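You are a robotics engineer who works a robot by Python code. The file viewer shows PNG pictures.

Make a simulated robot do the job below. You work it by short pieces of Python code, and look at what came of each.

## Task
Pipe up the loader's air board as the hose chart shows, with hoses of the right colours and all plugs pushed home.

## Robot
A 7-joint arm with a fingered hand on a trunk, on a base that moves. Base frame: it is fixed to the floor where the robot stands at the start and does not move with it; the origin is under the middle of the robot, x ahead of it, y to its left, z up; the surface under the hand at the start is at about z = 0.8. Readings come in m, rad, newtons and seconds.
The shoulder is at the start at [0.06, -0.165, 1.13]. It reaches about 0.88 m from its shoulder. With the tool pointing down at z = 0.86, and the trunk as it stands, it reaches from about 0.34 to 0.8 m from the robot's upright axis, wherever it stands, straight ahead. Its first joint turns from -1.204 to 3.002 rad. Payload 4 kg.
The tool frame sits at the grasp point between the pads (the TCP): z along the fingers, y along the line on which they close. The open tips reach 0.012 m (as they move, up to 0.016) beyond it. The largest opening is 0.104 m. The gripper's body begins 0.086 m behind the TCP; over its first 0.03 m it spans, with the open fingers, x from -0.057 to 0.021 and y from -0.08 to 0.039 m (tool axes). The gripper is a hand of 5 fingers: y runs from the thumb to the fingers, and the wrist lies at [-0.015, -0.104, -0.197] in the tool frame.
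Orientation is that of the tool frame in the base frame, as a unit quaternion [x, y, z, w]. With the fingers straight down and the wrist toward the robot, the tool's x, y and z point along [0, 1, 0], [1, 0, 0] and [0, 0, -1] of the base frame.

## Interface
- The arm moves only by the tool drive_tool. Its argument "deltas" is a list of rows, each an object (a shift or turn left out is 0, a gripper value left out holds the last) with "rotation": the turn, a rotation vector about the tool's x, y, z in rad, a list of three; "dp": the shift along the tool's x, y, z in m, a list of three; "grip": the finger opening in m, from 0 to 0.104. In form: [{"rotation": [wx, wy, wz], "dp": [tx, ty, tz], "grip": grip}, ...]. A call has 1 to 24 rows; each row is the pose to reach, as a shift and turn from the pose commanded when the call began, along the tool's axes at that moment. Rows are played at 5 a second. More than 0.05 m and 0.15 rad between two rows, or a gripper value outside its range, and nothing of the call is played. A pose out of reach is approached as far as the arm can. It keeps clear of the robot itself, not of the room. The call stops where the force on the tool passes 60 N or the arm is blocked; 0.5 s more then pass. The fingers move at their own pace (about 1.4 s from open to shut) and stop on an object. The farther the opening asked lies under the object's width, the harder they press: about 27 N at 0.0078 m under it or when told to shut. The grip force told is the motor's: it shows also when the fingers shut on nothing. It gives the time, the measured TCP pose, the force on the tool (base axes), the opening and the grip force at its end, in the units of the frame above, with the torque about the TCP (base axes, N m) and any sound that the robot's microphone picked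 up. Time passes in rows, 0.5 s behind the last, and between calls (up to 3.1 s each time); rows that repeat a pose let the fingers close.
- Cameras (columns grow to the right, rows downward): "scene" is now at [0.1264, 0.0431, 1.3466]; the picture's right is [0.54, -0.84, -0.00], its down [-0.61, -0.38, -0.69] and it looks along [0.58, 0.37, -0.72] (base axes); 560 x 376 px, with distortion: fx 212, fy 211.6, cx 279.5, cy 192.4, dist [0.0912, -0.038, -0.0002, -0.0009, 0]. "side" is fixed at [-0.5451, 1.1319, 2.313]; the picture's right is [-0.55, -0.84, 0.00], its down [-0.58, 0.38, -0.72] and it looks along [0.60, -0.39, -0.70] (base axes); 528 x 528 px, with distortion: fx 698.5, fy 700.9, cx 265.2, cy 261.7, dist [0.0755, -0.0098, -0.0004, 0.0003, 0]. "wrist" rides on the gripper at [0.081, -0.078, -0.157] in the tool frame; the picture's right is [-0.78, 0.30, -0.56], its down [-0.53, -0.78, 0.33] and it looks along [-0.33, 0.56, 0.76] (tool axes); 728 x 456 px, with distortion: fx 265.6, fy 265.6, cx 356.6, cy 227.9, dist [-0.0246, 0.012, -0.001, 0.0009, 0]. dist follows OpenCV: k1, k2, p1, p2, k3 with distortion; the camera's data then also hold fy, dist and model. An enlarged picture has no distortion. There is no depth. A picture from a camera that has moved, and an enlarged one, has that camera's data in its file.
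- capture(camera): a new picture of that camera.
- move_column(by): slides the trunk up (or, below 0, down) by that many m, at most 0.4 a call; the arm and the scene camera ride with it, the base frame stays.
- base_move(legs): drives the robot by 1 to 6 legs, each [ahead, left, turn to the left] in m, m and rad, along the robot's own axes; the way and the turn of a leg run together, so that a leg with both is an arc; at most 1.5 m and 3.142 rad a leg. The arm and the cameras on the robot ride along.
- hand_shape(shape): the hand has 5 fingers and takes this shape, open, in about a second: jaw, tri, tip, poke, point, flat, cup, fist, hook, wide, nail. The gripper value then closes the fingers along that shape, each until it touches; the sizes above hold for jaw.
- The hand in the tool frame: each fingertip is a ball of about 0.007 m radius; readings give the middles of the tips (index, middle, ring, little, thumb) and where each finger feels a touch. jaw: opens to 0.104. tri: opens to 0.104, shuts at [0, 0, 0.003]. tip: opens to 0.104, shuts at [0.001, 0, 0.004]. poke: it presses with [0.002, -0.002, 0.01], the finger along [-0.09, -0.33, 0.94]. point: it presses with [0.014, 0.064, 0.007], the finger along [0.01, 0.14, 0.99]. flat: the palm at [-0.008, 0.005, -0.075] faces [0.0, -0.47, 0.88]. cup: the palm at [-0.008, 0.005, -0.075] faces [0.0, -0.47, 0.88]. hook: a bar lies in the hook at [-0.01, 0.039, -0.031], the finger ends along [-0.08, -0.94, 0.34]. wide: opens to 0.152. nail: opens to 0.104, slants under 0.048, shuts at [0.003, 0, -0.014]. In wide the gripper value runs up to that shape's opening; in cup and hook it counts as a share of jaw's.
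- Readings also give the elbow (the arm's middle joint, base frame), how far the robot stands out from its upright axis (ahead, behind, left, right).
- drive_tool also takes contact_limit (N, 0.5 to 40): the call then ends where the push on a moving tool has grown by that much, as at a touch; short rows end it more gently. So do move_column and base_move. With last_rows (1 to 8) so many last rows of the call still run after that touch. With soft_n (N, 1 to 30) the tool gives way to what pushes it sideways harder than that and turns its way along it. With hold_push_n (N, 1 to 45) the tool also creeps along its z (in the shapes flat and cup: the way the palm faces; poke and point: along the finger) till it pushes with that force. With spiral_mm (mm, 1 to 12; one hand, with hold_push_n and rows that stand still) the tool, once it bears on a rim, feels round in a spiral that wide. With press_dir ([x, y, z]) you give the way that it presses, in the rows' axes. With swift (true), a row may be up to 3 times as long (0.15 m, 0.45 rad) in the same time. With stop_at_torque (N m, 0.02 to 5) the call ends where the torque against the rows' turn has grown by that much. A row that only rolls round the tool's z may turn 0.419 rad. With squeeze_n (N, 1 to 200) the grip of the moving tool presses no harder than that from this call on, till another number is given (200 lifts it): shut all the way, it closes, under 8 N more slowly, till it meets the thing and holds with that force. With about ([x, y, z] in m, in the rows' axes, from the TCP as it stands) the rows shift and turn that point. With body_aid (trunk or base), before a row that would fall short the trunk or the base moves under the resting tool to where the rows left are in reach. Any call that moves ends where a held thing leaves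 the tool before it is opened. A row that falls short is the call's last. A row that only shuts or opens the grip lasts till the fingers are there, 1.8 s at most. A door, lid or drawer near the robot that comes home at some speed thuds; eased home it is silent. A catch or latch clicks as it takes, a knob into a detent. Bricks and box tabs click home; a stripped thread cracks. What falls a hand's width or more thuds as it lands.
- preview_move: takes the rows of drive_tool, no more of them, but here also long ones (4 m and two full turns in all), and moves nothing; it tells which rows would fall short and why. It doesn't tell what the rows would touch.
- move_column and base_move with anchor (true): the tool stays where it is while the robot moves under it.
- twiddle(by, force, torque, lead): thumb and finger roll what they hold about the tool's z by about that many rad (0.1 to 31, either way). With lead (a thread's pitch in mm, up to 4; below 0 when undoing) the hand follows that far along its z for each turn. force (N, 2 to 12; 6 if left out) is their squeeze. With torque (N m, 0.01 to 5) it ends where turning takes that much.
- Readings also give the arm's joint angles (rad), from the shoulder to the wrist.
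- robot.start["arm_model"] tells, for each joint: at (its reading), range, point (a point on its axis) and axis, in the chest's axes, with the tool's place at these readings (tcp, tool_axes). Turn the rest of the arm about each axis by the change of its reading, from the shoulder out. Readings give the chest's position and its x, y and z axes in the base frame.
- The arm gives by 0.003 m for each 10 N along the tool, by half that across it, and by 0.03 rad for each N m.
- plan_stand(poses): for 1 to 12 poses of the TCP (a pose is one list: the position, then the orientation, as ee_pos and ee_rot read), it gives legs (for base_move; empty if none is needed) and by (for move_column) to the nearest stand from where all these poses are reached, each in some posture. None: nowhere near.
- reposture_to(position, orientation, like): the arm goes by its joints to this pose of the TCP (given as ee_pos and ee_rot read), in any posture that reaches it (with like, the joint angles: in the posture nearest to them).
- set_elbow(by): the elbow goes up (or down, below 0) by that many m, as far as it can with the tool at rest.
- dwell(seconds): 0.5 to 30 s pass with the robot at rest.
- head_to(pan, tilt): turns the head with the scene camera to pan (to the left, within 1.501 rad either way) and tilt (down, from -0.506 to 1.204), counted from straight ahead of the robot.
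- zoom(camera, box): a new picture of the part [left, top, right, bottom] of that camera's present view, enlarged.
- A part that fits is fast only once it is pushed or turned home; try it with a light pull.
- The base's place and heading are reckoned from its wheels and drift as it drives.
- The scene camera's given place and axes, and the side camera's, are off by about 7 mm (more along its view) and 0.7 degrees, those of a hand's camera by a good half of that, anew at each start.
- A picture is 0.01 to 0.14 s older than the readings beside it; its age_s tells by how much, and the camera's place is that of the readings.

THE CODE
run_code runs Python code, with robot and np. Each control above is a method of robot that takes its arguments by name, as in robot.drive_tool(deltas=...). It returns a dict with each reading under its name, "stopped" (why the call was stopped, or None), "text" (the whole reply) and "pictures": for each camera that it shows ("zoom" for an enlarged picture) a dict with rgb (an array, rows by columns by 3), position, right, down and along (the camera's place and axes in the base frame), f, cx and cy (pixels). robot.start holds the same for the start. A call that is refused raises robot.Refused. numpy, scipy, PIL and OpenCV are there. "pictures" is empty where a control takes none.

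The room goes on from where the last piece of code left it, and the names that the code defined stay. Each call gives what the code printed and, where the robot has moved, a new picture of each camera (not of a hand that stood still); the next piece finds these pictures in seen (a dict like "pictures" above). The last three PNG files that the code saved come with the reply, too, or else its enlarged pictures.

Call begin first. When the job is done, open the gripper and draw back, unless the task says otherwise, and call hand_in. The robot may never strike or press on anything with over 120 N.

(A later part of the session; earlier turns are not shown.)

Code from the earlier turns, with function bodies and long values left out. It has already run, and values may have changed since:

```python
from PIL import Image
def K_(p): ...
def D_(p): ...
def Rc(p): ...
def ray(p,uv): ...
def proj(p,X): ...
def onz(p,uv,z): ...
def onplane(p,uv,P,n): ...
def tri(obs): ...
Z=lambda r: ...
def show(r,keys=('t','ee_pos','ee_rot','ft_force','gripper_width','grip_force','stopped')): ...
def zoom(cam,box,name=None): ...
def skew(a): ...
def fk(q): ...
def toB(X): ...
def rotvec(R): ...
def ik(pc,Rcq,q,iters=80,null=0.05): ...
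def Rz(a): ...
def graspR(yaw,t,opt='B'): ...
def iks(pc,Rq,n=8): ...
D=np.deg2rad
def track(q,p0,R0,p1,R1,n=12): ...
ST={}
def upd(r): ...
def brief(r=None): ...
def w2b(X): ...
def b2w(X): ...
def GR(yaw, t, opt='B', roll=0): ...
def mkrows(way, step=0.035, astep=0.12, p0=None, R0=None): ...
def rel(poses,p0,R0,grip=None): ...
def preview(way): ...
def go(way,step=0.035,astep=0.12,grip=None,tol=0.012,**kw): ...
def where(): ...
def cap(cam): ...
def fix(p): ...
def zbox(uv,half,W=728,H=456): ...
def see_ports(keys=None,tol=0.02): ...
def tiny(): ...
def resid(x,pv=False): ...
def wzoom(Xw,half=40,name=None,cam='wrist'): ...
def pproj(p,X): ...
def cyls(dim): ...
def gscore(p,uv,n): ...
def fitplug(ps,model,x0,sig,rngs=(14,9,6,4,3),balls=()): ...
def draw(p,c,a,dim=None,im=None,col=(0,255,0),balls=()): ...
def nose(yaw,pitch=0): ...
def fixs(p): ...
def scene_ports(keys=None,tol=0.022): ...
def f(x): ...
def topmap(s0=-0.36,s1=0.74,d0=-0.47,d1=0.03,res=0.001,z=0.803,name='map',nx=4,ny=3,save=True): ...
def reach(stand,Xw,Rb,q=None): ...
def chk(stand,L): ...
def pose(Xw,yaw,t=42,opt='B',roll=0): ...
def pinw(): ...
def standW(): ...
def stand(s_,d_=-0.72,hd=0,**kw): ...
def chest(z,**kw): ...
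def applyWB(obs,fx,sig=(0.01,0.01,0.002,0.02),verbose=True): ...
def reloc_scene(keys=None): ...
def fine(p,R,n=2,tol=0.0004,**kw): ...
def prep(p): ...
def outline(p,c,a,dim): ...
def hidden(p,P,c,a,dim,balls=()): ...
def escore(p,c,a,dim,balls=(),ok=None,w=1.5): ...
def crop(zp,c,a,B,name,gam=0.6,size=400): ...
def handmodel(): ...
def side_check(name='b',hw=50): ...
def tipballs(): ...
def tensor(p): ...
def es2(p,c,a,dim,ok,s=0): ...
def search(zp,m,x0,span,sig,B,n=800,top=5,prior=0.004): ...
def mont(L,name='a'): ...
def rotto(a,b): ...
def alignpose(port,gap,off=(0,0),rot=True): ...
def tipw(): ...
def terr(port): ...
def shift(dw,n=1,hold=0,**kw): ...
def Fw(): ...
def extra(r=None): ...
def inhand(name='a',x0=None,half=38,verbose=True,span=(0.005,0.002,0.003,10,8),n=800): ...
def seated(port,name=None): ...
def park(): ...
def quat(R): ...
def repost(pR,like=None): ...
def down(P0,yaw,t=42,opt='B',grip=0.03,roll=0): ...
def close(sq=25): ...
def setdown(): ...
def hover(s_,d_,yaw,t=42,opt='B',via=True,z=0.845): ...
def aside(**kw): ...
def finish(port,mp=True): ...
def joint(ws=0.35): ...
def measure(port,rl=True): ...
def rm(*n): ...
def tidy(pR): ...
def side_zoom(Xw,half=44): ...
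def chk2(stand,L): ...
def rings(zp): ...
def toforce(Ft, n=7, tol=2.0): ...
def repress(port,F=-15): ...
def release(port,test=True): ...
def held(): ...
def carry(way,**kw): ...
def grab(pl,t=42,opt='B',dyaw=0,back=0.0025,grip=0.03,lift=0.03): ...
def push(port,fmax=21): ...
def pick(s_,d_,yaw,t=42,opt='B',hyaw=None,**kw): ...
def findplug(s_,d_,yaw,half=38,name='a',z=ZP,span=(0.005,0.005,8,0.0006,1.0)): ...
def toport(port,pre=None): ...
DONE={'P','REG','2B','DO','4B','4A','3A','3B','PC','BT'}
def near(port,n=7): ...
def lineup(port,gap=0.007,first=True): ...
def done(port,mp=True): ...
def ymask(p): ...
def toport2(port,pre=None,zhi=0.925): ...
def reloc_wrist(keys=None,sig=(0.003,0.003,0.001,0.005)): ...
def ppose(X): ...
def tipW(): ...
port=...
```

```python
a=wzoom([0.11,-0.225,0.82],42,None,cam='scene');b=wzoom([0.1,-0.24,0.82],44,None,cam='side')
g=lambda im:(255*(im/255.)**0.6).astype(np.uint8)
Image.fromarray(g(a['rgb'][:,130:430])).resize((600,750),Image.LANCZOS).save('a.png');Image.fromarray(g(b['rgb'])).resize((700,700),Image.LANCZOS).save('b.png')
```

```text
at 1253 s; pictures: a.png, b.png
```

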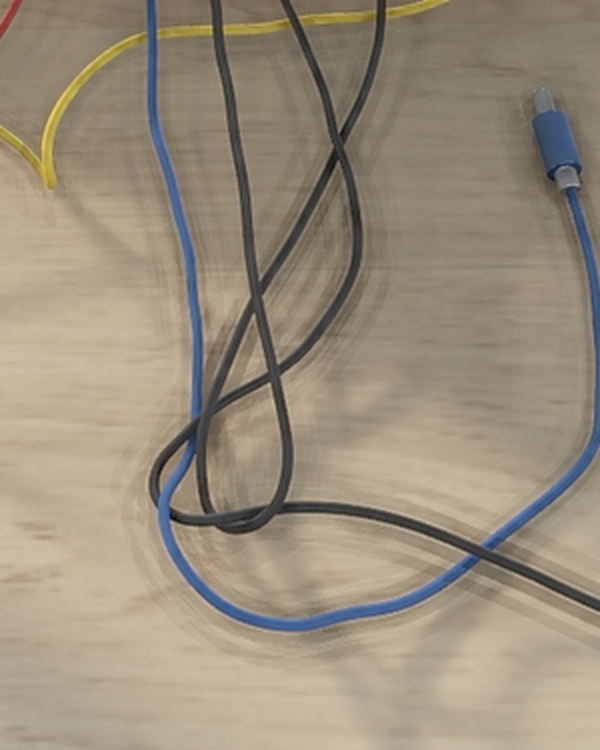

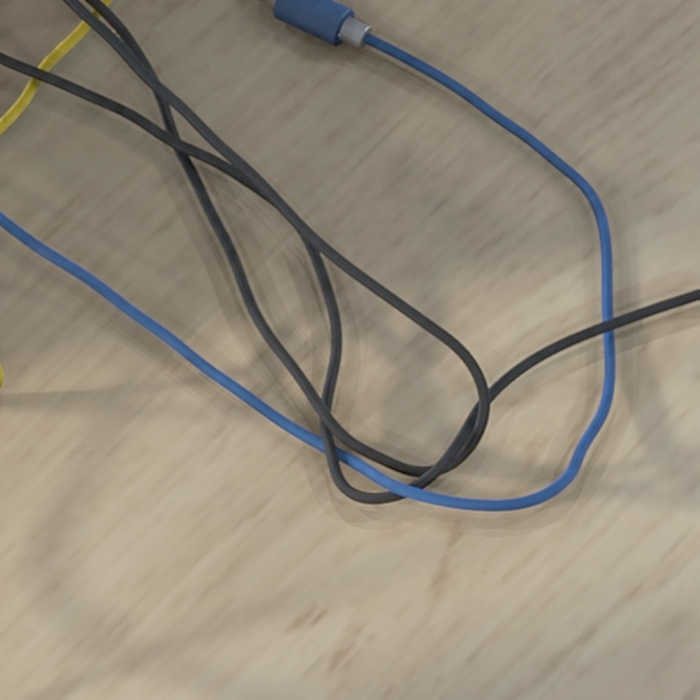

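```python
done(port)
```

```text
[-2.8  4.9  0.6] [ 0.5 -4.8 -0.6]  
   [-2.3  8.3  1.3] [ 0.6 -8.2 -0.5]  
   [-2.6  9.4  1.1] [  0.7 -12.4   0. ]  
   [-0.2 13.3 -0. ] [  1.7 -10.9  -0. ] snap 
  press [-0.3 13.7 -0.1] [  1.  -14.8  -0.2]
W [ 0.068  -0.0711  1.052 ] F_w [ 0.7 -0.2 -0.3] w 0.0297 gf 0.0 q [ 1.32  0.7  -1.42  1.66  1.25 -0.65 -0.83] elbowW [ 0.42 -0.4   1.21] 
reloc n=1 [-1.2 -0.2 -0.1  0. ] rms 0.03 z0 0.2
seated DS [-0.7  0.7 -0.8] [-0.3  0.3] (np.float64(0.501), 92)
W [ 0.4824 -0.271   1.0716] F_w [-0.  -1.3  0.6] w 0.0297 gf 0.1 q [ 1.08  1.81 -1.31  2.23  0.72 -0.63  0.07] elbowW [ 0.55 -0.72  1.31]
at 1273 s; pictures: scene, wrist, side, a.png, map.png
```

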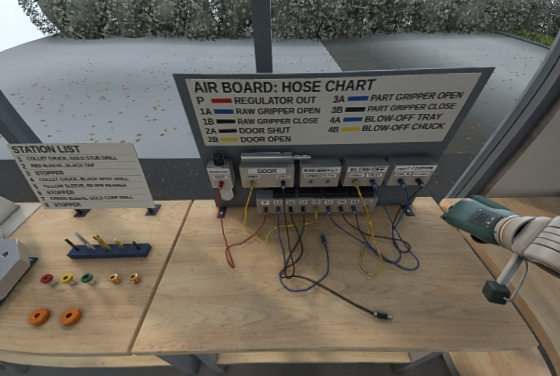

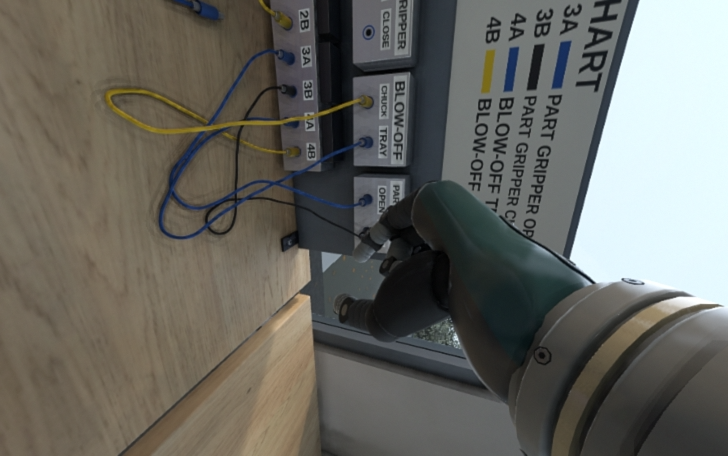

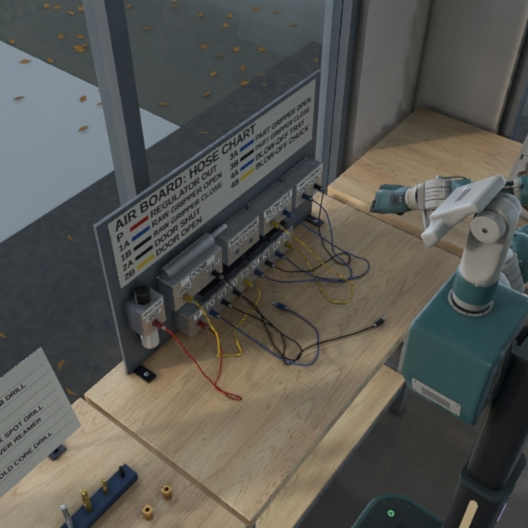

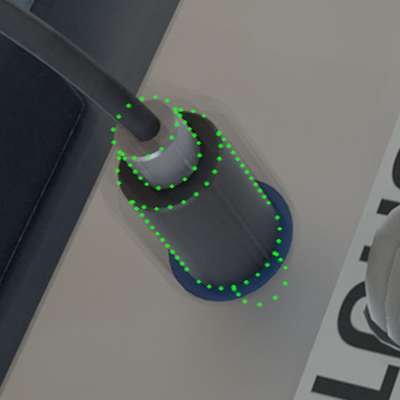

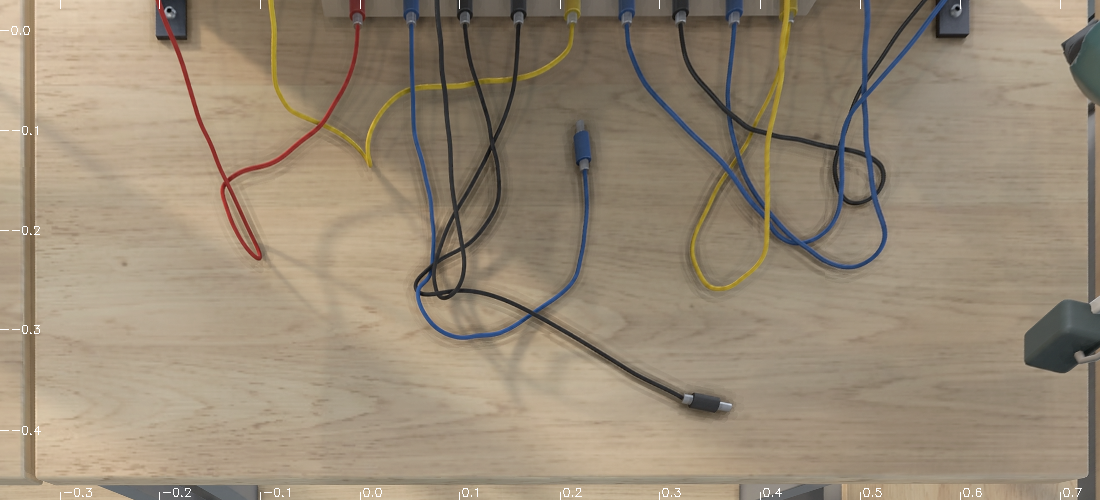

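```python
print(DONE)
print(where())
aside()
```

```text
{'DO', 'BC', '1B', 'P', '2A', '2B', 'BT', '1A', 'DS', 'PO', '3B', '4B', '4A', 'REG', 'PC', '3A'}
W [ 0.4824 -0.271   1.0716] F_w [-0.  -1.3  0.6] w 0.0297 gf 0.1 q [ 1.08  1.81 -1.31  2.23  0.72 -0.63  0.07] elbowW [ 0.55 -0.72  1.31] 
None
W [ 0.4785 -0.2717  1.0714] F_w [-0.  -0.7  0.5] w 0.0297 gf 0.0 q [ 1.04  1.81 -1.28  2.24  0.7  -0.64  0.08] elbowW [ 0.55 -0.72  1.31]
at 1276 s; pictures: scene, wrist, side, map.png
```

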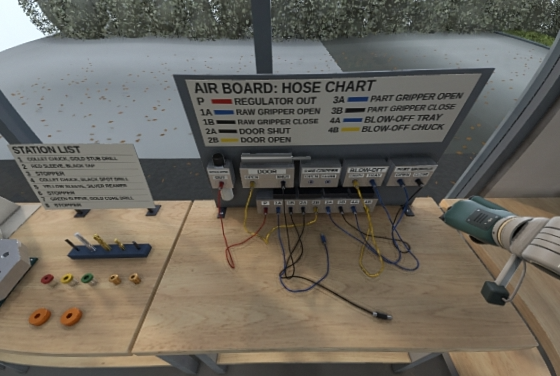

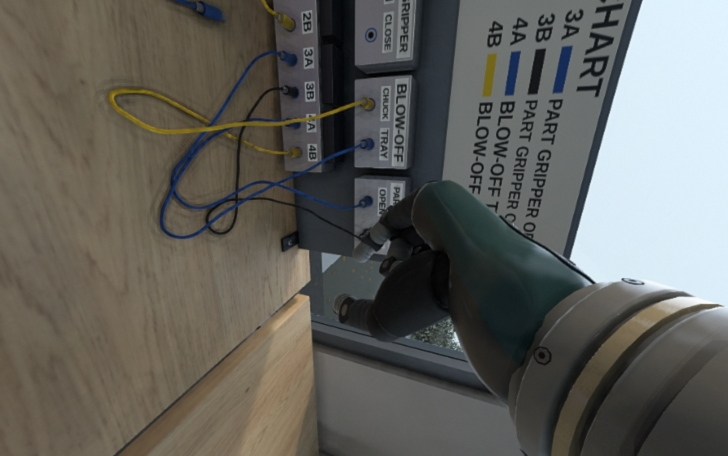

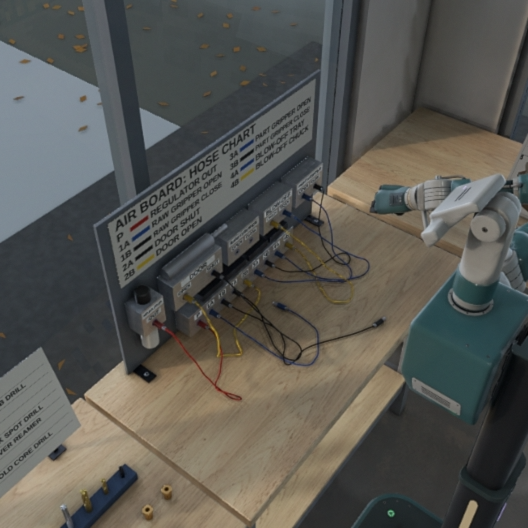

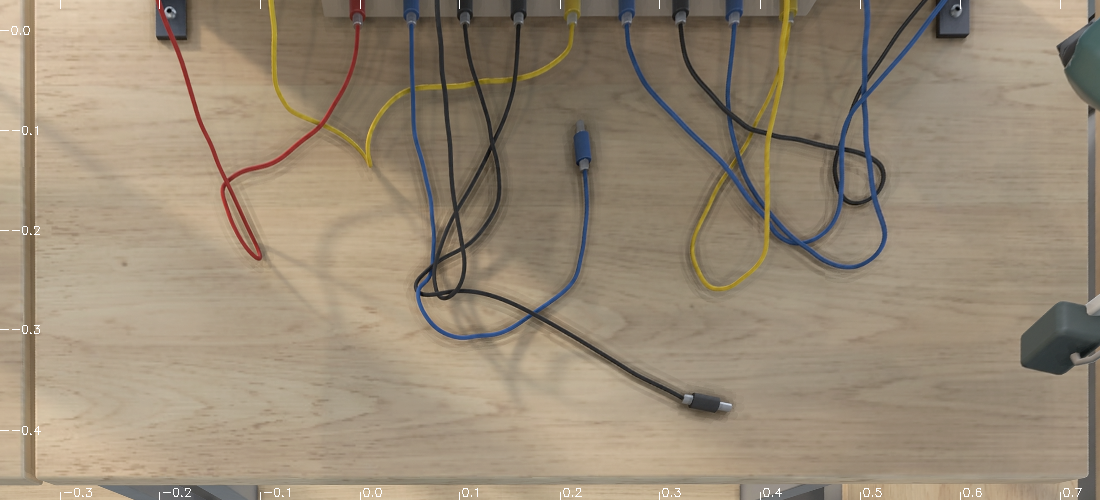

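```python
tidy(pose([0.221,-0.16,1.0],3))
ok=pick(0.222,-0.118,3);print(ok, ST['ih'])
```

```text
W [ 0.2219 -0.1206  0.8489] F_w [-0.3  0.3 -0.5] w 0.0311 gf 0.1 q [ 0.78  0.91 -1.23  1.48  1.83 -0.42 -1.85] elbowW [ 0.47 -0.5   1.12] 
plug [ 0.2201 -0.118   5.9609  0.8071  0.0904] (np.float64(0.586), 94)
down [-0.4  1.3  0.8] [0.  0.3 0.5] True
closed 0.01 15.2 [-0.3  0.1  1.6]
W [ 0.2205 -0.1231  0.8426] F_w [ 0.5 -0.7 -1. ] w 0.011 gf 11.4 q [ 0.74  0.88 -1.17  1.45  1.86 -0.48 -1.95] elbowW [ 0.47 -0.5   1.11] 
inhand along,left,up [ 0.3  0.1 -3. ] pitch,yaw [-0.3 -0.2] (np.float64(0.599), 69)
True [ 0.0003  0.0001 -0.003  -0.3059 -0.2261]
at 1293 s; pictures: scene, wrist, side, f.png, g.png
```

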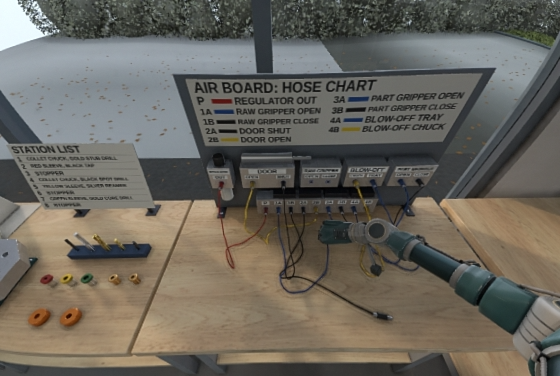

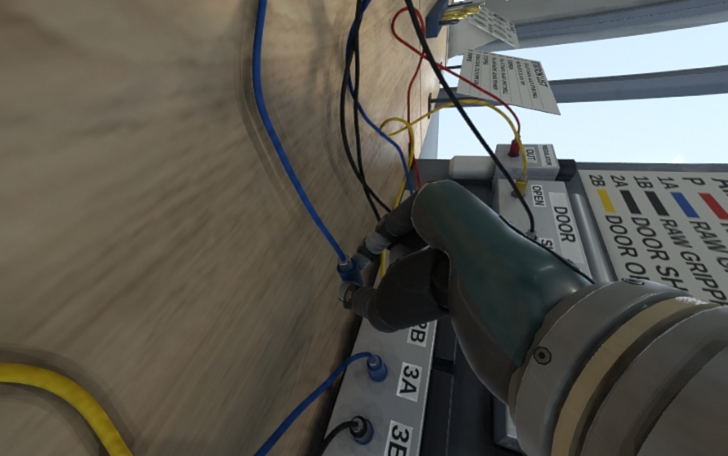

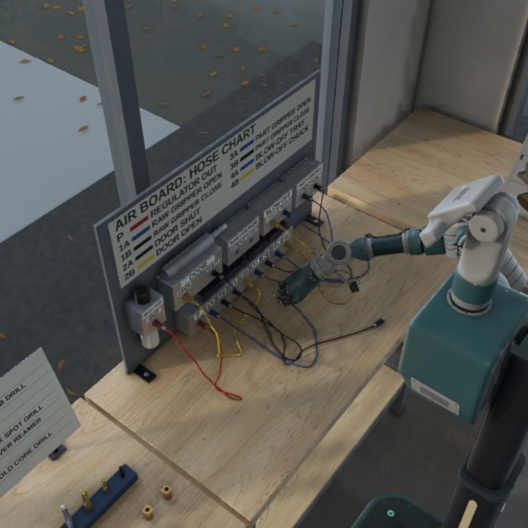

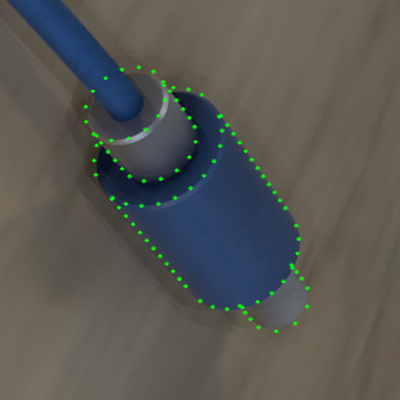

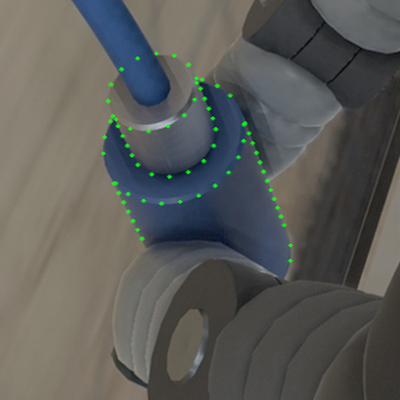

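```python
ok=carry([pose([0.22,-0.15,0.88],3),pose([0.21,-0.15,0.96],0),pose([0.19,-0.13,1.02],0)],contact_limit=4)
print(ok)
if ok:
    o=see_ports(['RO','RC'],tol=0.012);print([(k,e) for k,_,_,e,_ in o])
    reloc_wrist(['RO','RC'],sig=(0.006,0.006,0.001,0.004))
```

```text
W [ 0.1904 -0.1319  1.0222] F_w [-0.7 -0.8 -0.8] w 0.0119 gf 11.1 q [ 1.08  1.04 -1.23  1.87  1.4  -0.62 -1.1 ] elbowW [ 0.5  -0.49  1.19] 
True
[('RC', np.float64(0.001267581221497135))]
reloc n=1 [ 1.1 -0.9 -0.5 -0. ] rms 0.05 z0 -0.3
at 1302 s; pictures: scene, wrist, side, 2795_zoom.png, 2797_zoom.png, 2798_zoom.png
```

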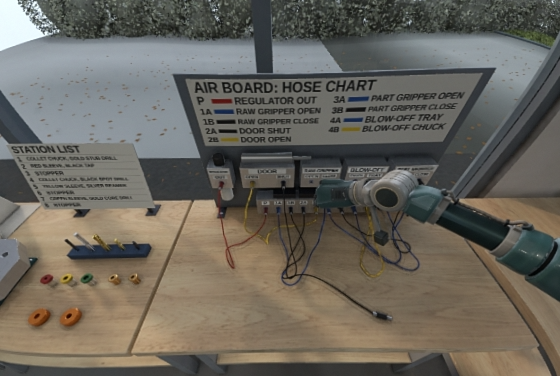

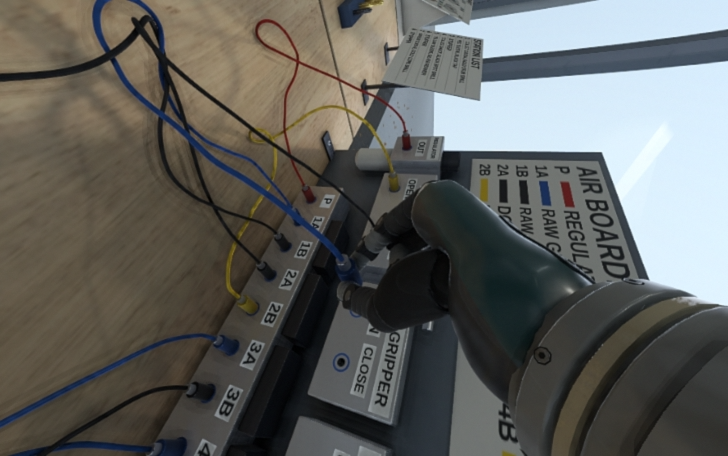

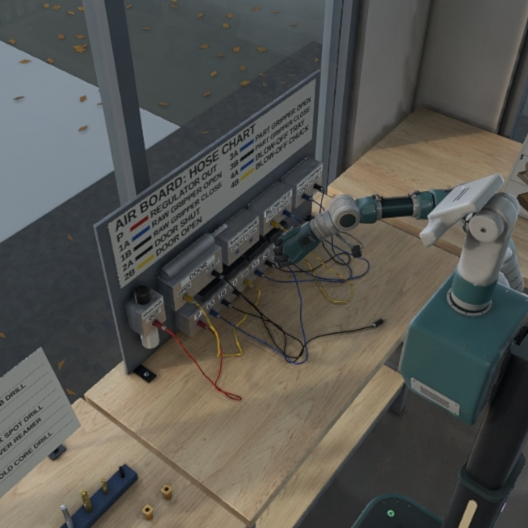

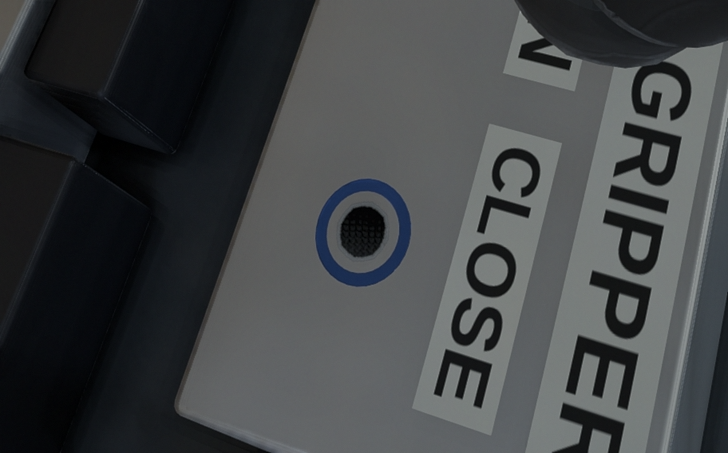

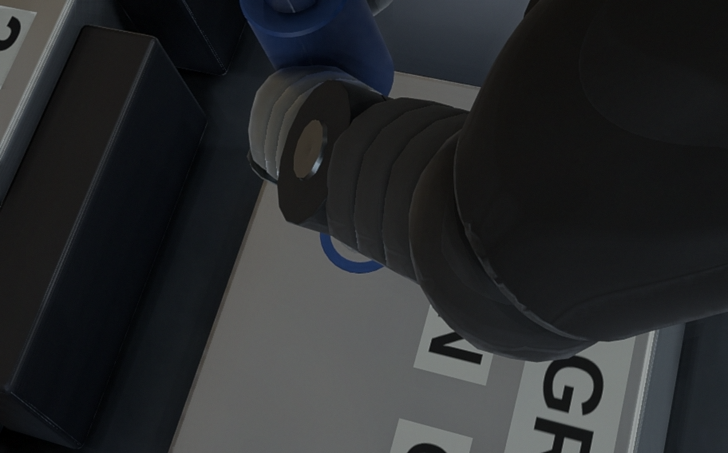

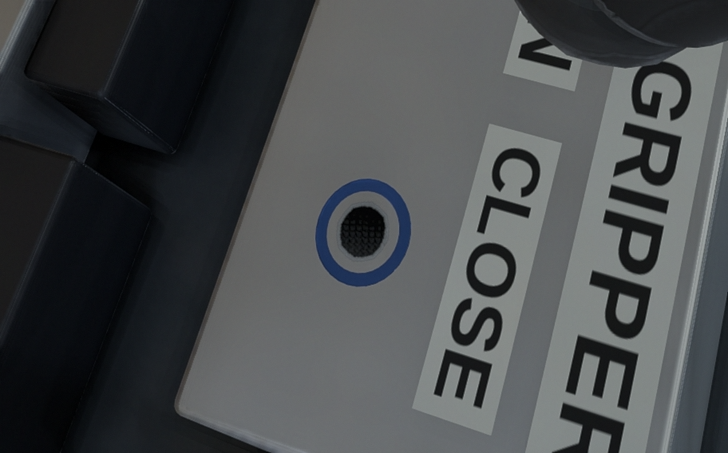

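```python
OBS=list(o)
for P_ in ([0.15,-0.13,1.025],[0.17,-0.09,1.03],[0.17,-0.06,0.993]):
    if not carry([pose(P_,0)],contact_limit=4): break
    o=see_ports(['RO','RC'],tol=0.012);print([(k,round(e*1000,1)) for k,_,_,e,_ in o]);OBS+=o
applyWB(OBS,fix,sig=(0.004,0.004,0.002,0.003))
rm('f','g');port='RO';print(lineup(port))
```

```text
W [ 0.1515 -0.132   1.0271] F_w [ 0.   0.3 -0.6] w 0.0119 gf 11.0 q [ 1.09  0.96 -1.23  1.9   1.25 -0.66 -0.94] elbowW [ 0.49 -0.48  1.19] 
[('RO', np.float64(0.5)), ('RC', np.float64(0.7))]
W [ 0.17   -0.0906  1.0315] F_w [-0.2 -1.  -0.1] w 0.0119 gf 11.5 q [ 1.12  0.92 -1.21  1.73  1.42 -0.67 -1.12] elbowW [ 0.48 -0.46  1.18] 
[('RC', np.float64(0.3))]
W [ 0.168  -0.0643  0.9964] F_w [ 0.3  0.4 -0.6] w 0.0119 gf 11.2 q [ 1.1   0.84 -1.24  1.59  1.47 -0.63 -1.25] elbowW [ 0.46 -0.45  1.17] 
[('RC', np.float64(0.9))]
reloc n=5 [-0.4  0.7 -0.2  0.3] rms 0.44 z0 -0.5
reloc n=1 [-0.4  0.6  0.3  0. ] rms 0.04 z0 -0.2
inhand along,left,up [-1.2 -1.  -1.5] pitch,yaw [0.9 0.3] (np.float64(0.61), 67)
reloc n=1 [ 0.3 -0.2 -0.3 -0. ] rms 0.04 z0 -0.5
joint [-0.7 -0.4 -2.9] [ 1.7 -0.2] [-0.1  0.1] w 0.57 s 0.30 (33.5, -9.25)
  err [-0.9 -7.9  0.3] [0.1 0.8]
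reloc n=1 [-0.2  0.4  0.7  0. ] rms 0.08 z0 0.2
joint [-1.1 -0.6 -0.8] [ 1.2 -0.1] [0.1 0.1] w 0.57 s 0.27 (34.5, -8.25)
  err [-0.6 -5.6  0.5] [0.1 0.4]
lined RO [-0.6 -5.6  0.5] [0.1 0.4] [ 0.3 -0.2 -1. ]
True
at 1311 s; pictures: scene, wrist, side, l.png
```

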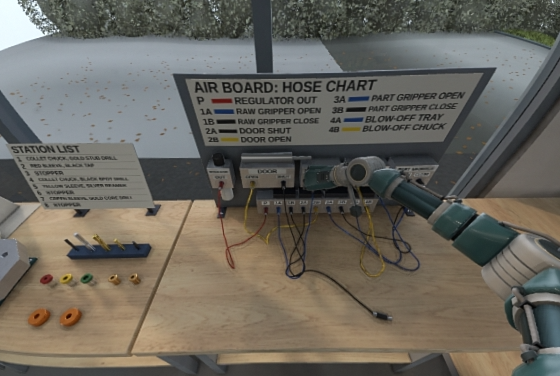

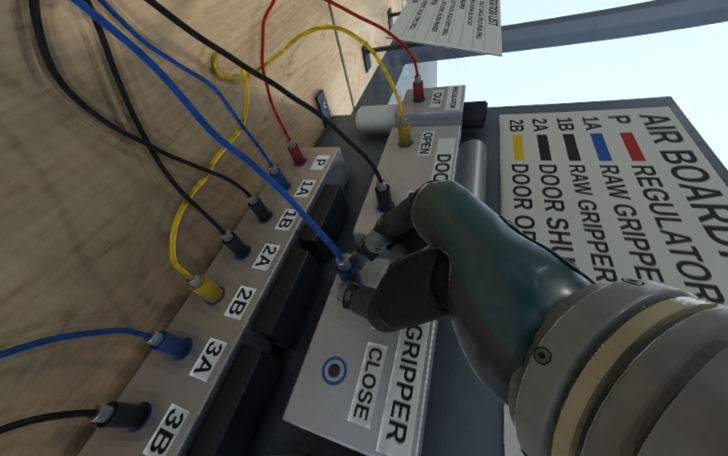

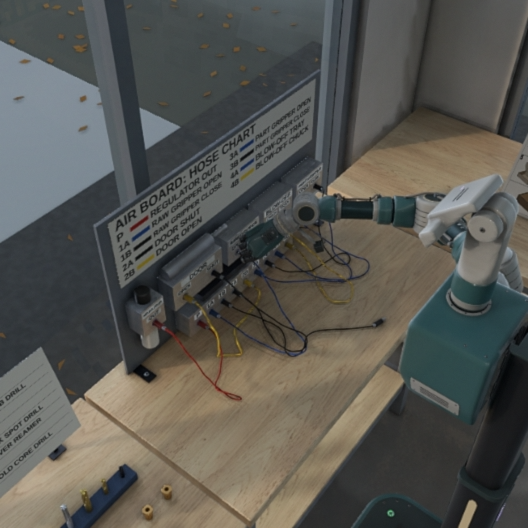

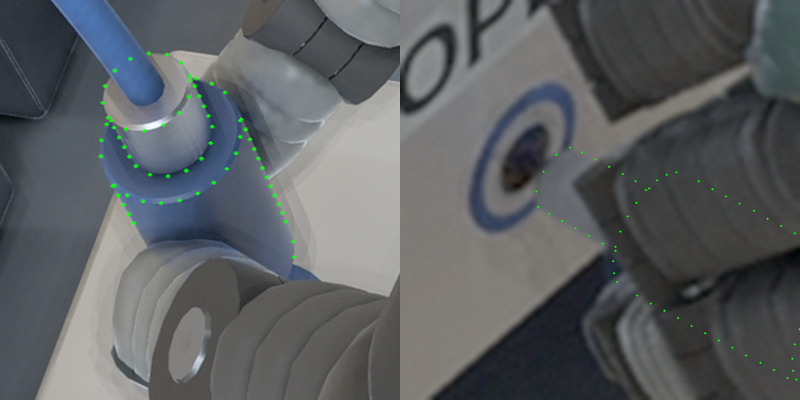

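```python
rm('l');print(done('RO'))
```

```text
[0.5 6.6 1.3] [-2.7 -3.6  0. ]  
   [0.4 7.6 0.1] [-1.5 -9.4  0.1]  
   [0.4 9.9 0.3] [ -0.7 -13.8   0.8]  
   [ 0.1 13.3  1. ] [  0.6 -12.1   0.4] snap 
  press [ 0.1 13.6  1.2] [  0.7 -14.4   0.2]
W [ 0.1691 -0.0692  1.0499] F_w [-0.5  0.8 -0.8] w 0.0294 gf 0.0 q [ 1.16  0.86 -1.18  1.64  1.48 -0.74 -1.18] elbowW [ 0.46 -0.45  1.19] 
reloc n=1 [ 0.9 -1.  -0.5 -0. ] rms 0.06 z0 -0.3
seated RO [ 0.4 -2.2  0.3] [ 2.  -2.7] (np.float64(0.502), 92)
W [ 0.4791 -0.2736  1.0753] F_w [0.1 0.3 0.4] w 0.0294 gf 0.0 q [ 0.89  1.84 -1.15  2.24  0.7  -0.6   0.13] elbowW [ 0.55 -0.72  1.32] 
True
at 1332 s; pictures: scene, wrist, side, a.png, map.png
```

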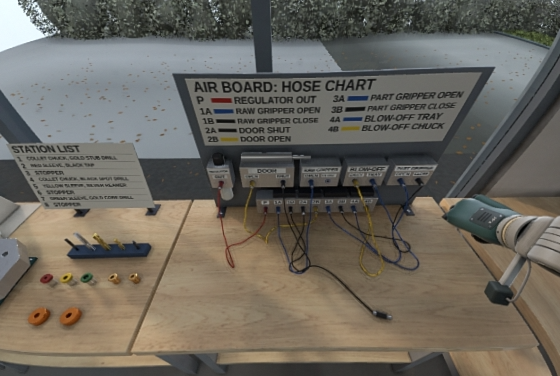

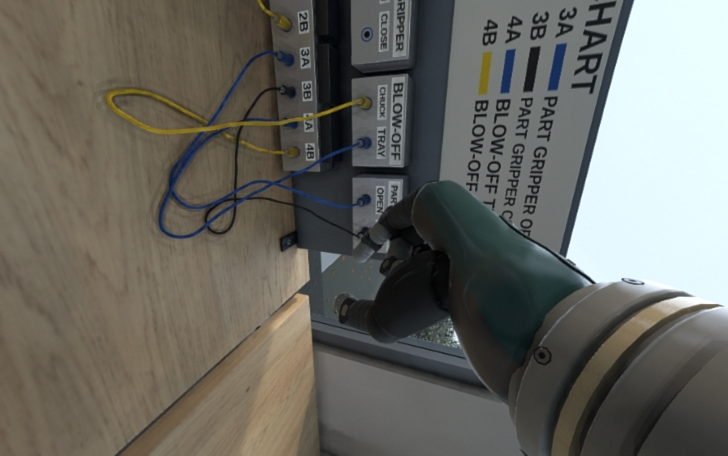

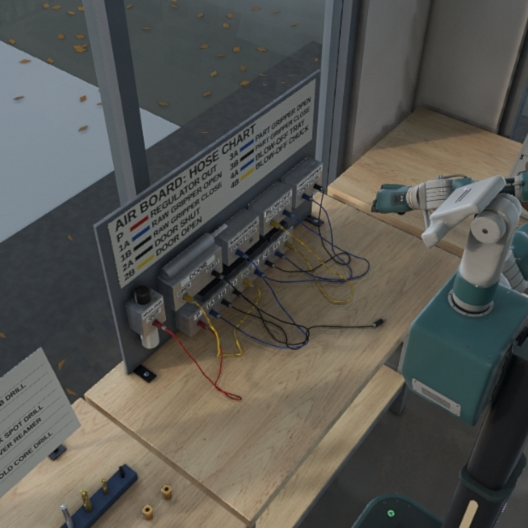

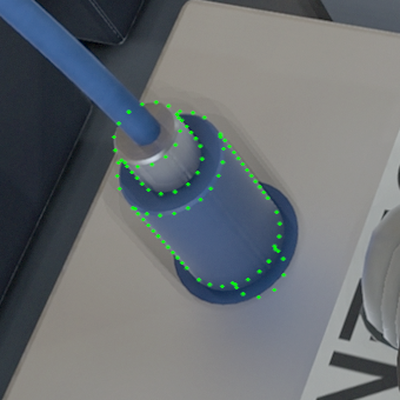

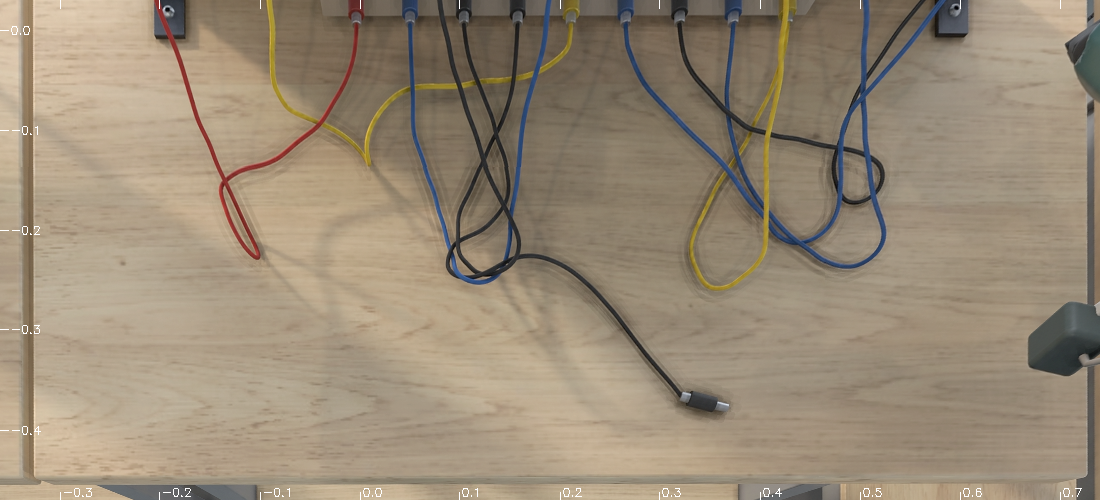

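```python
rm('a','map')
print(preview([pose([0.345,-0.372,1.0],-80),pose([0.345,-0.372,0.93],-103),pose([0.345,-0.372,0.845],-103),pose([0.345,-0.372,0.812],-103)]))
print(reach(standW(),b2w(pose([0.345,-0.372,0.812],-103)[0]),pose([0.345,-0.372,0.812],-103)[1]))
```

```text
would fall short: row 1, 2 (row 1: joint 4 at its end (1 is at the shoulder); short by 0.089 m and 0.209 rad; another posture of the arm reaches the last pose; with body_aid the robot looks for a place from which the rows are in reach)
fingertips at the last pose, as now bent (base frame): [[0.4, 0.157, 0.81], [0.372, 0.182, 0.854], [0.37, 0.176, 0.871], [0.369, 0.172, 0.883], [0.357, 0.153, 0.811]]
(array([ 0.2041,  0.886 , -1.0602,  2.0657, -0.2454, -1.7877,  1.0216]), np.float64(4.736208658220281e-16), array([ 0.4662, -0.6083,  1.0523]))
at 1332 s; pictures: scene, wrist, side
```

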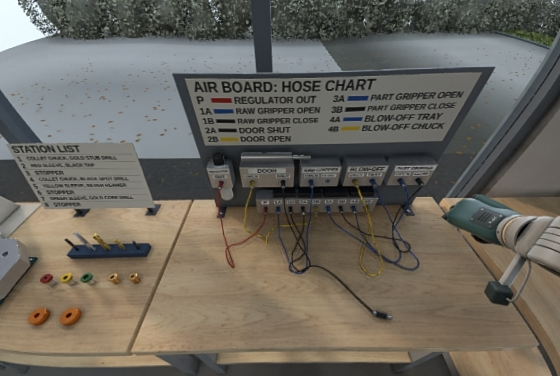

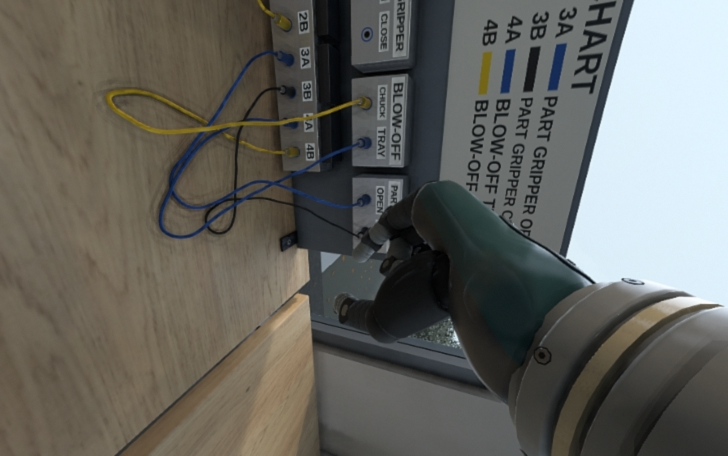

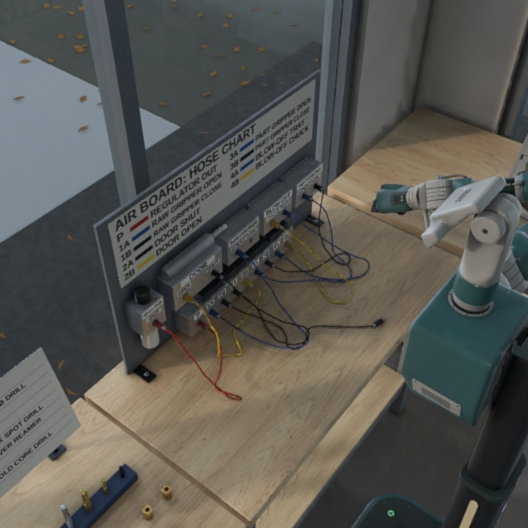

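```python
for way in ([pose([0.48,-0.33,0.98],-75),pose([0.42,-0.37,0.90],-95),pose([0.345,-0.372,0.87],-103),pose([0.345,-0.372,0.845],-103),pose([0.345,-0.372,0.812],-103)],
            [pose([0.48,-0.33,0.98],-75),pose([0.42,-0.37,0.90],-95),pose([0.345,-0.372,0.845],-103),pose([0.345,-0.372,0.812],-103),pose([0.345,-0.35,0.87],-80),pose([0.32,-0.30,0.93],-40),pose([0.27,-0.22,0.99],-10),pose([0.23,-0.13,1.02],0)]):
    print(preview(way)[:300]);print()
print(ST['r'].get('chest'))
```

```text
every row is in reach
fingertips at the last pose, as now bent (base frame): [[0.4, 0.157, 0.81], [0.372, 0.182, 0.854], [0.37, 0.176, 0.871], [0.369, 0.172, 0.883], [0.357, 0.153, 0.811]]

every row is in reach
fingertips at the last pose, as now bent (base frame): [[0.562, 0.367, 1.016], [0.545, 0.334, 1.06], [0.551, 0.334, 1.078], [0.555, 0.334, 1.09], [0.576, 0.326, 1.017]]

None
at 1332 s; pictures: scene, wrist, side
```

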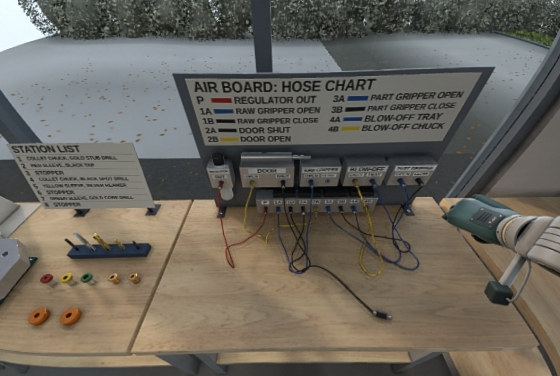

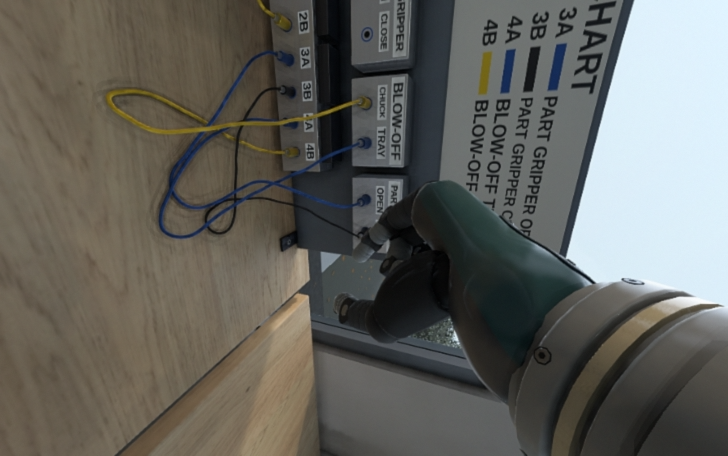

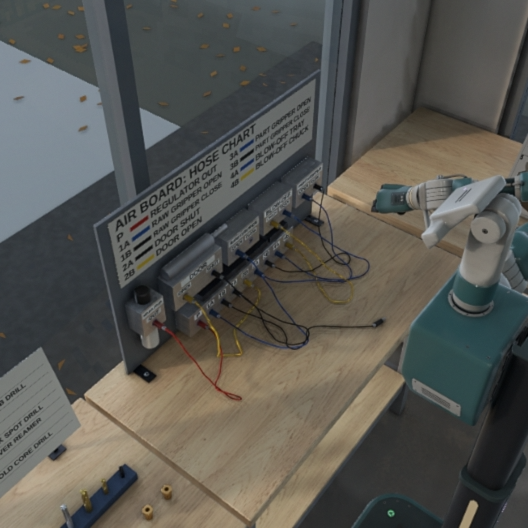

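```python
ok=go([pose([0.48,-0.33,0.98],-75),pose([0.42,-0.37,0.90],-95),pose([0.345,-0.372,0.87],-103)],grip=0.03,contact_limit=8);where()
if ok and hover(0.345,-0.372,-103,via=False):
    for span in ((0.005,0.005,8,0.0006,1.0),(0.009,0.009,10,0.0006,1.0),(0.012,0.012,14,0.0006,1.0)):
        pl=findplug(0.345,-0.372,-103,name='f',span=span)
        if ST['q_']>0.4: break
    print(pl,ST['q_'])
```

```text
W [ 0.3445 -0.3715  0.8704] F_w [ 0.1 -0.4  0.6] w 0.0285 gf 0.1 q [ 0.79  1.01 -1.64  2.24  0.08 -1.94  1.29] elbowW [ 0.49 -0.52  1.13] 
W [ 0.3426 -0.3716  0.8478] F_w [ 0.  -0.2 -0.5] w 0.0285 gf 0.1 q [ 0.76  0.98 -1.65  2.17  0.05 -1.92  1.32] elbowW [ 0.49 -0.52  1.12] 
plug [   0.3404   -0.3718 -104.0039    0.8066   -0.9832] (np.float64(0.487), 94)
[   0.3404   -0.3718 -104.0039] 0.487
at 1345 s; pictures: scene, wrist, side, f.png
```

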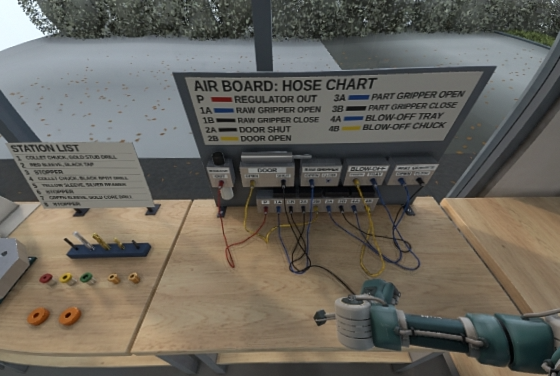

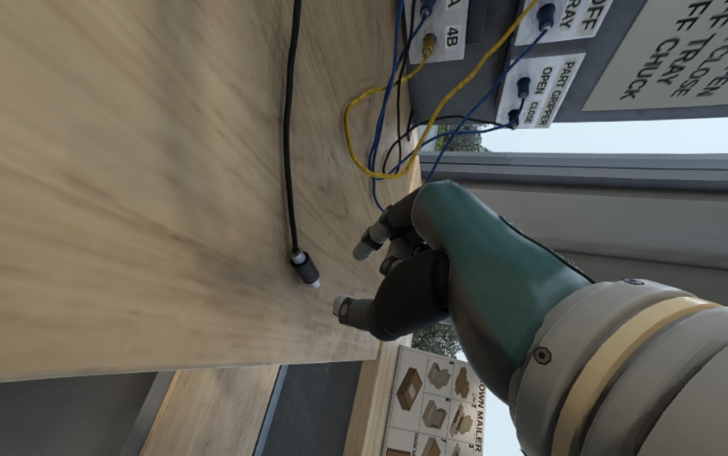

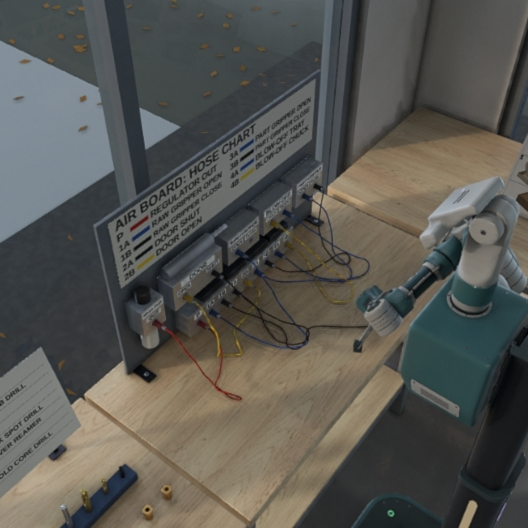

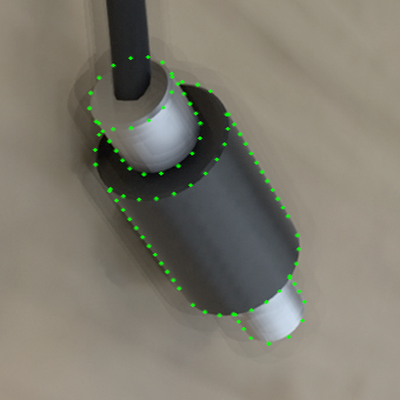

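```python
ST['pl']=pl
if grab(pl): inhand('g',span=(0.005,0.003,0.003,8,8))
rm('f');print(ST['ih'])
```

```text
down [-0.5 -1.2  1.9] [-0.7 -0.9  0.2] True
closed 0.0069 12.7 [0.4 0.3 2. ]
W [ 0.3357 -0.3708  0.8423] F_w [ 0.3 -0.   0.8] w 0.0077 gf 11.2 q [ 0.73  0.95 -1.63  2.15  0.03 -1.92  1.32] elbowW [ 0.48 -0.52  1.11] 
inhand along,left,up [ 2.9  0.4 -2.6] pitch,yaw [-1.  2.] (np.float64(0.538), 66)
[ 0.0029  0.0004 -0.0026 -0.9754  2.0345]
at 1354 s; pictures: scene, wrist, side, g.png
```

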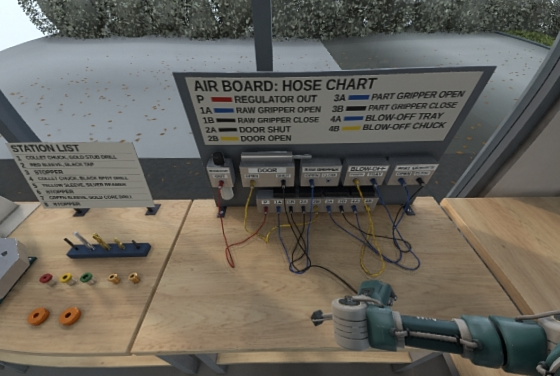

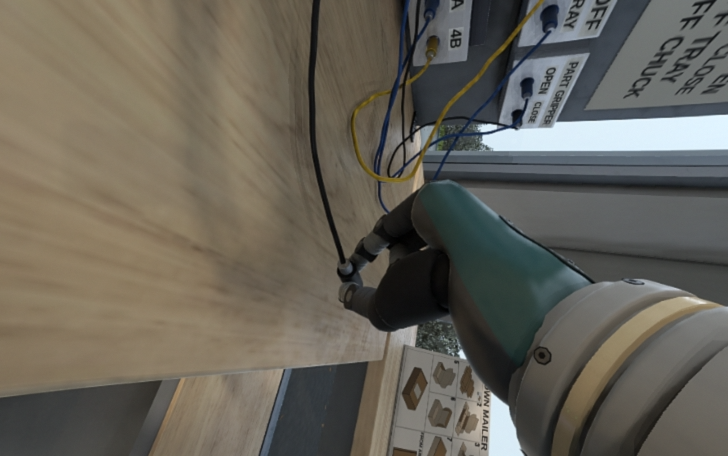

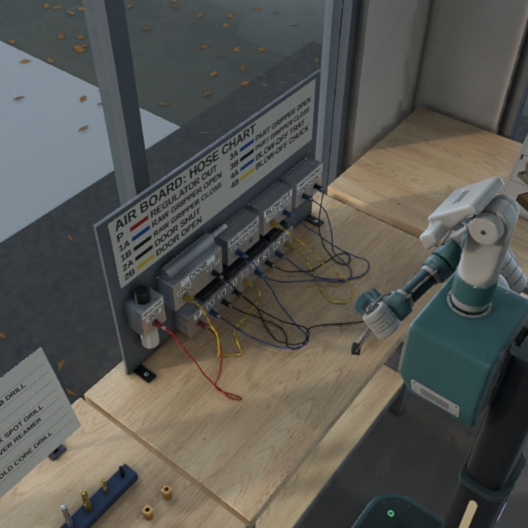

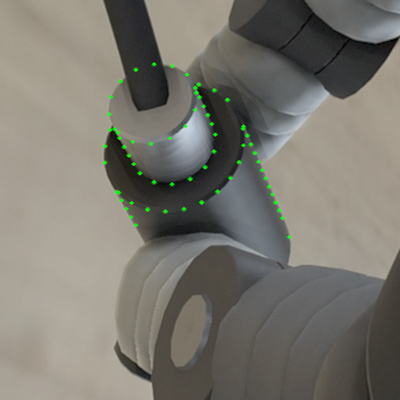

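```python
ok=carry([pose([0.335,-0.35,0.87],-80),pose([0.31,-0.30,0.93],-40),pose([0.27,-0.22,0.99],-10),pose([0.21,-0.13,1.025],0)],contact_limit=4)
print(ok, ST['r']['stopped'])
if ok:
    o=see_ports(['RC'],tol=0.012);print([(k,round(e*1000,1)) for k,_,_,e,_ in o]);OBS=list(o)
    inhand('g',x0=ST['ih'],span=(0.005,0.003,0.003,8,8))
```

```text
W [ 0.2103 -0.1324  1.0261] F_w [0.  0.1 0.3] w 0.008 gf 11.6 q [ 1.48  1.11 -1.71  1.86  1.61 -0.44 -1.16] elbowW [ 0.51 -0.49  1.25] 
True None
[('RC', np.float64(0.9))]
inhand along,left,up [ 2.4 -1.5 -2. ] pitch,yaw [-1.7  1. ] (np.float64(0.505), 65)
at 1369 s; pictures: scene, wrist, side, g.png
```

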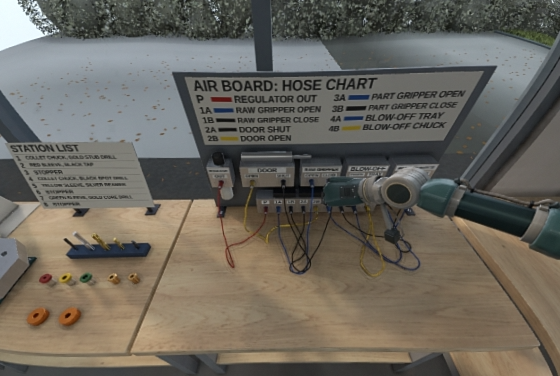

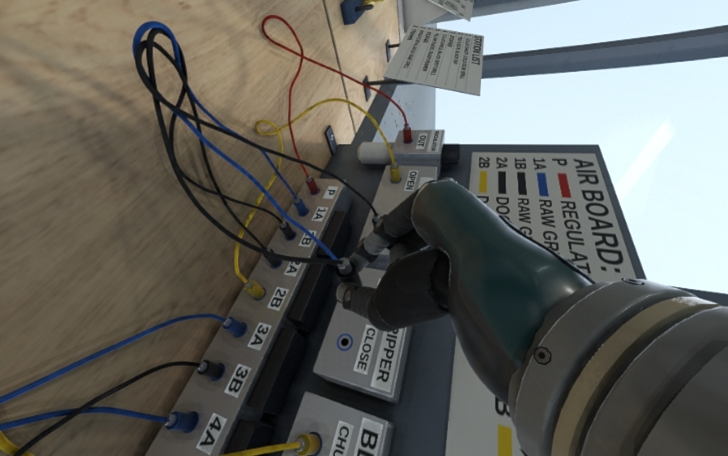

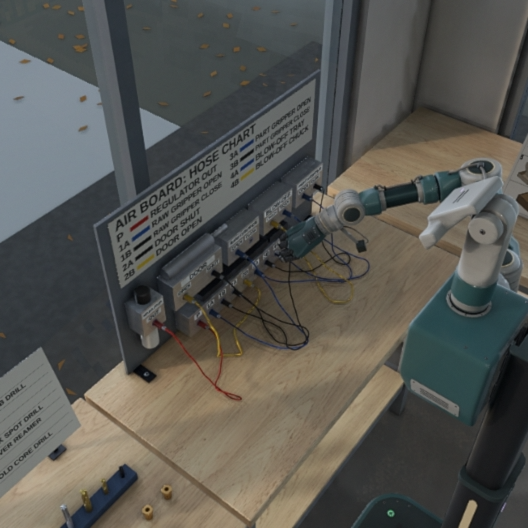

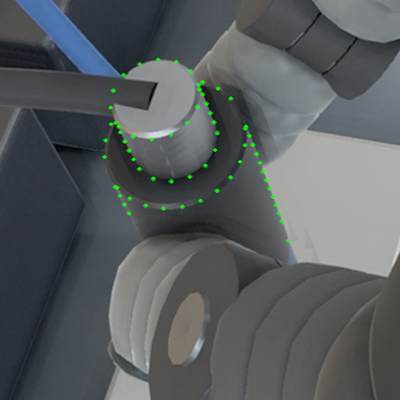

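```python
for P_ in ([0.215,-0.09,1.025],[0.205,-0.07,1.01]):
    if not carry([pose(P_,0)],contact_limit=4): break
    o=see_ports(['RC'],tol=0.012);print([(k,round(e*1000,1)) for k,_,_,e,_ in o]);OBS+=o
applyWB(OBS,fix,sig=(0.003,0.002,0.002,0.001))
_reloc=reloc_wrist
def reloc_wrist(*a,**k): pass
carry([pose([0.23,-0.06,0.993],0)],contact_limit=4)
rm('f','g');port='RC';print(lineup(port))
```

```text
W [ 0.2114 -0.0914  1.0291] F_w [ 0.7  0.2 -0.3] w 0.008 gf 11.5 q [ 1.45  1.02 -1.65  1.7   1.74 -0.49 -1.31] elbowW [ 0.5  -0.47  1.24] 
[('RC', np.float64(1.3))]
W [ 0.2076 -0.0736  1.0113] F_w [-0.2  0.1  0.5] w 0.008 gf 11.0 q [ 1.4   0.96 -1.63  1.62  1.78 -0.47 -1.38] elbowW [ 0.48 -0.46  1.23] 
[('RC', np.float64(1.2))]
reloc n=3 [ 0.4  0.2 -0.   0. ] rms 1.07 z0 -0.3
W [ 0.2289 -0.0596  0.9962] F_w [-0.2  0.4 -0.4] w 0.008 gf 11.6 q [ 1.39  0.96 -1.66  1.52  1.98 -0.46 -1.6 ] elbowW [ 0.49 -0.46  1.23] 
inhand along,left,up [ 0.7 -2.1 -1.9] pitch,yaw [-1.3  1. ] (np.float64(0.496), 65)
joint [ 0.1 -2.4 -2.4] [-1.2 -1.1] [ 0.1 -0.2] w 0.47 s 0.52 (32.5, -7.0)
  err [  0.4 -10.8  -0. ] [ 2.4 -0. ]
joint [ 1.8 -1.7 -0.9] [-1.1 -1.1] [-0.2 -0.3] w 0.48 s 0.41 (32.75, -7.0)
  err [ 0.4 -4.8  0.5] [2.4 0.1]
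lined RC [ 0.4 -4.8  0.5] [2.4 0.1] [ 0.3 -0.2  0.1]
True
at 1376 s; pictures: scene, wrist, side, l.png
```

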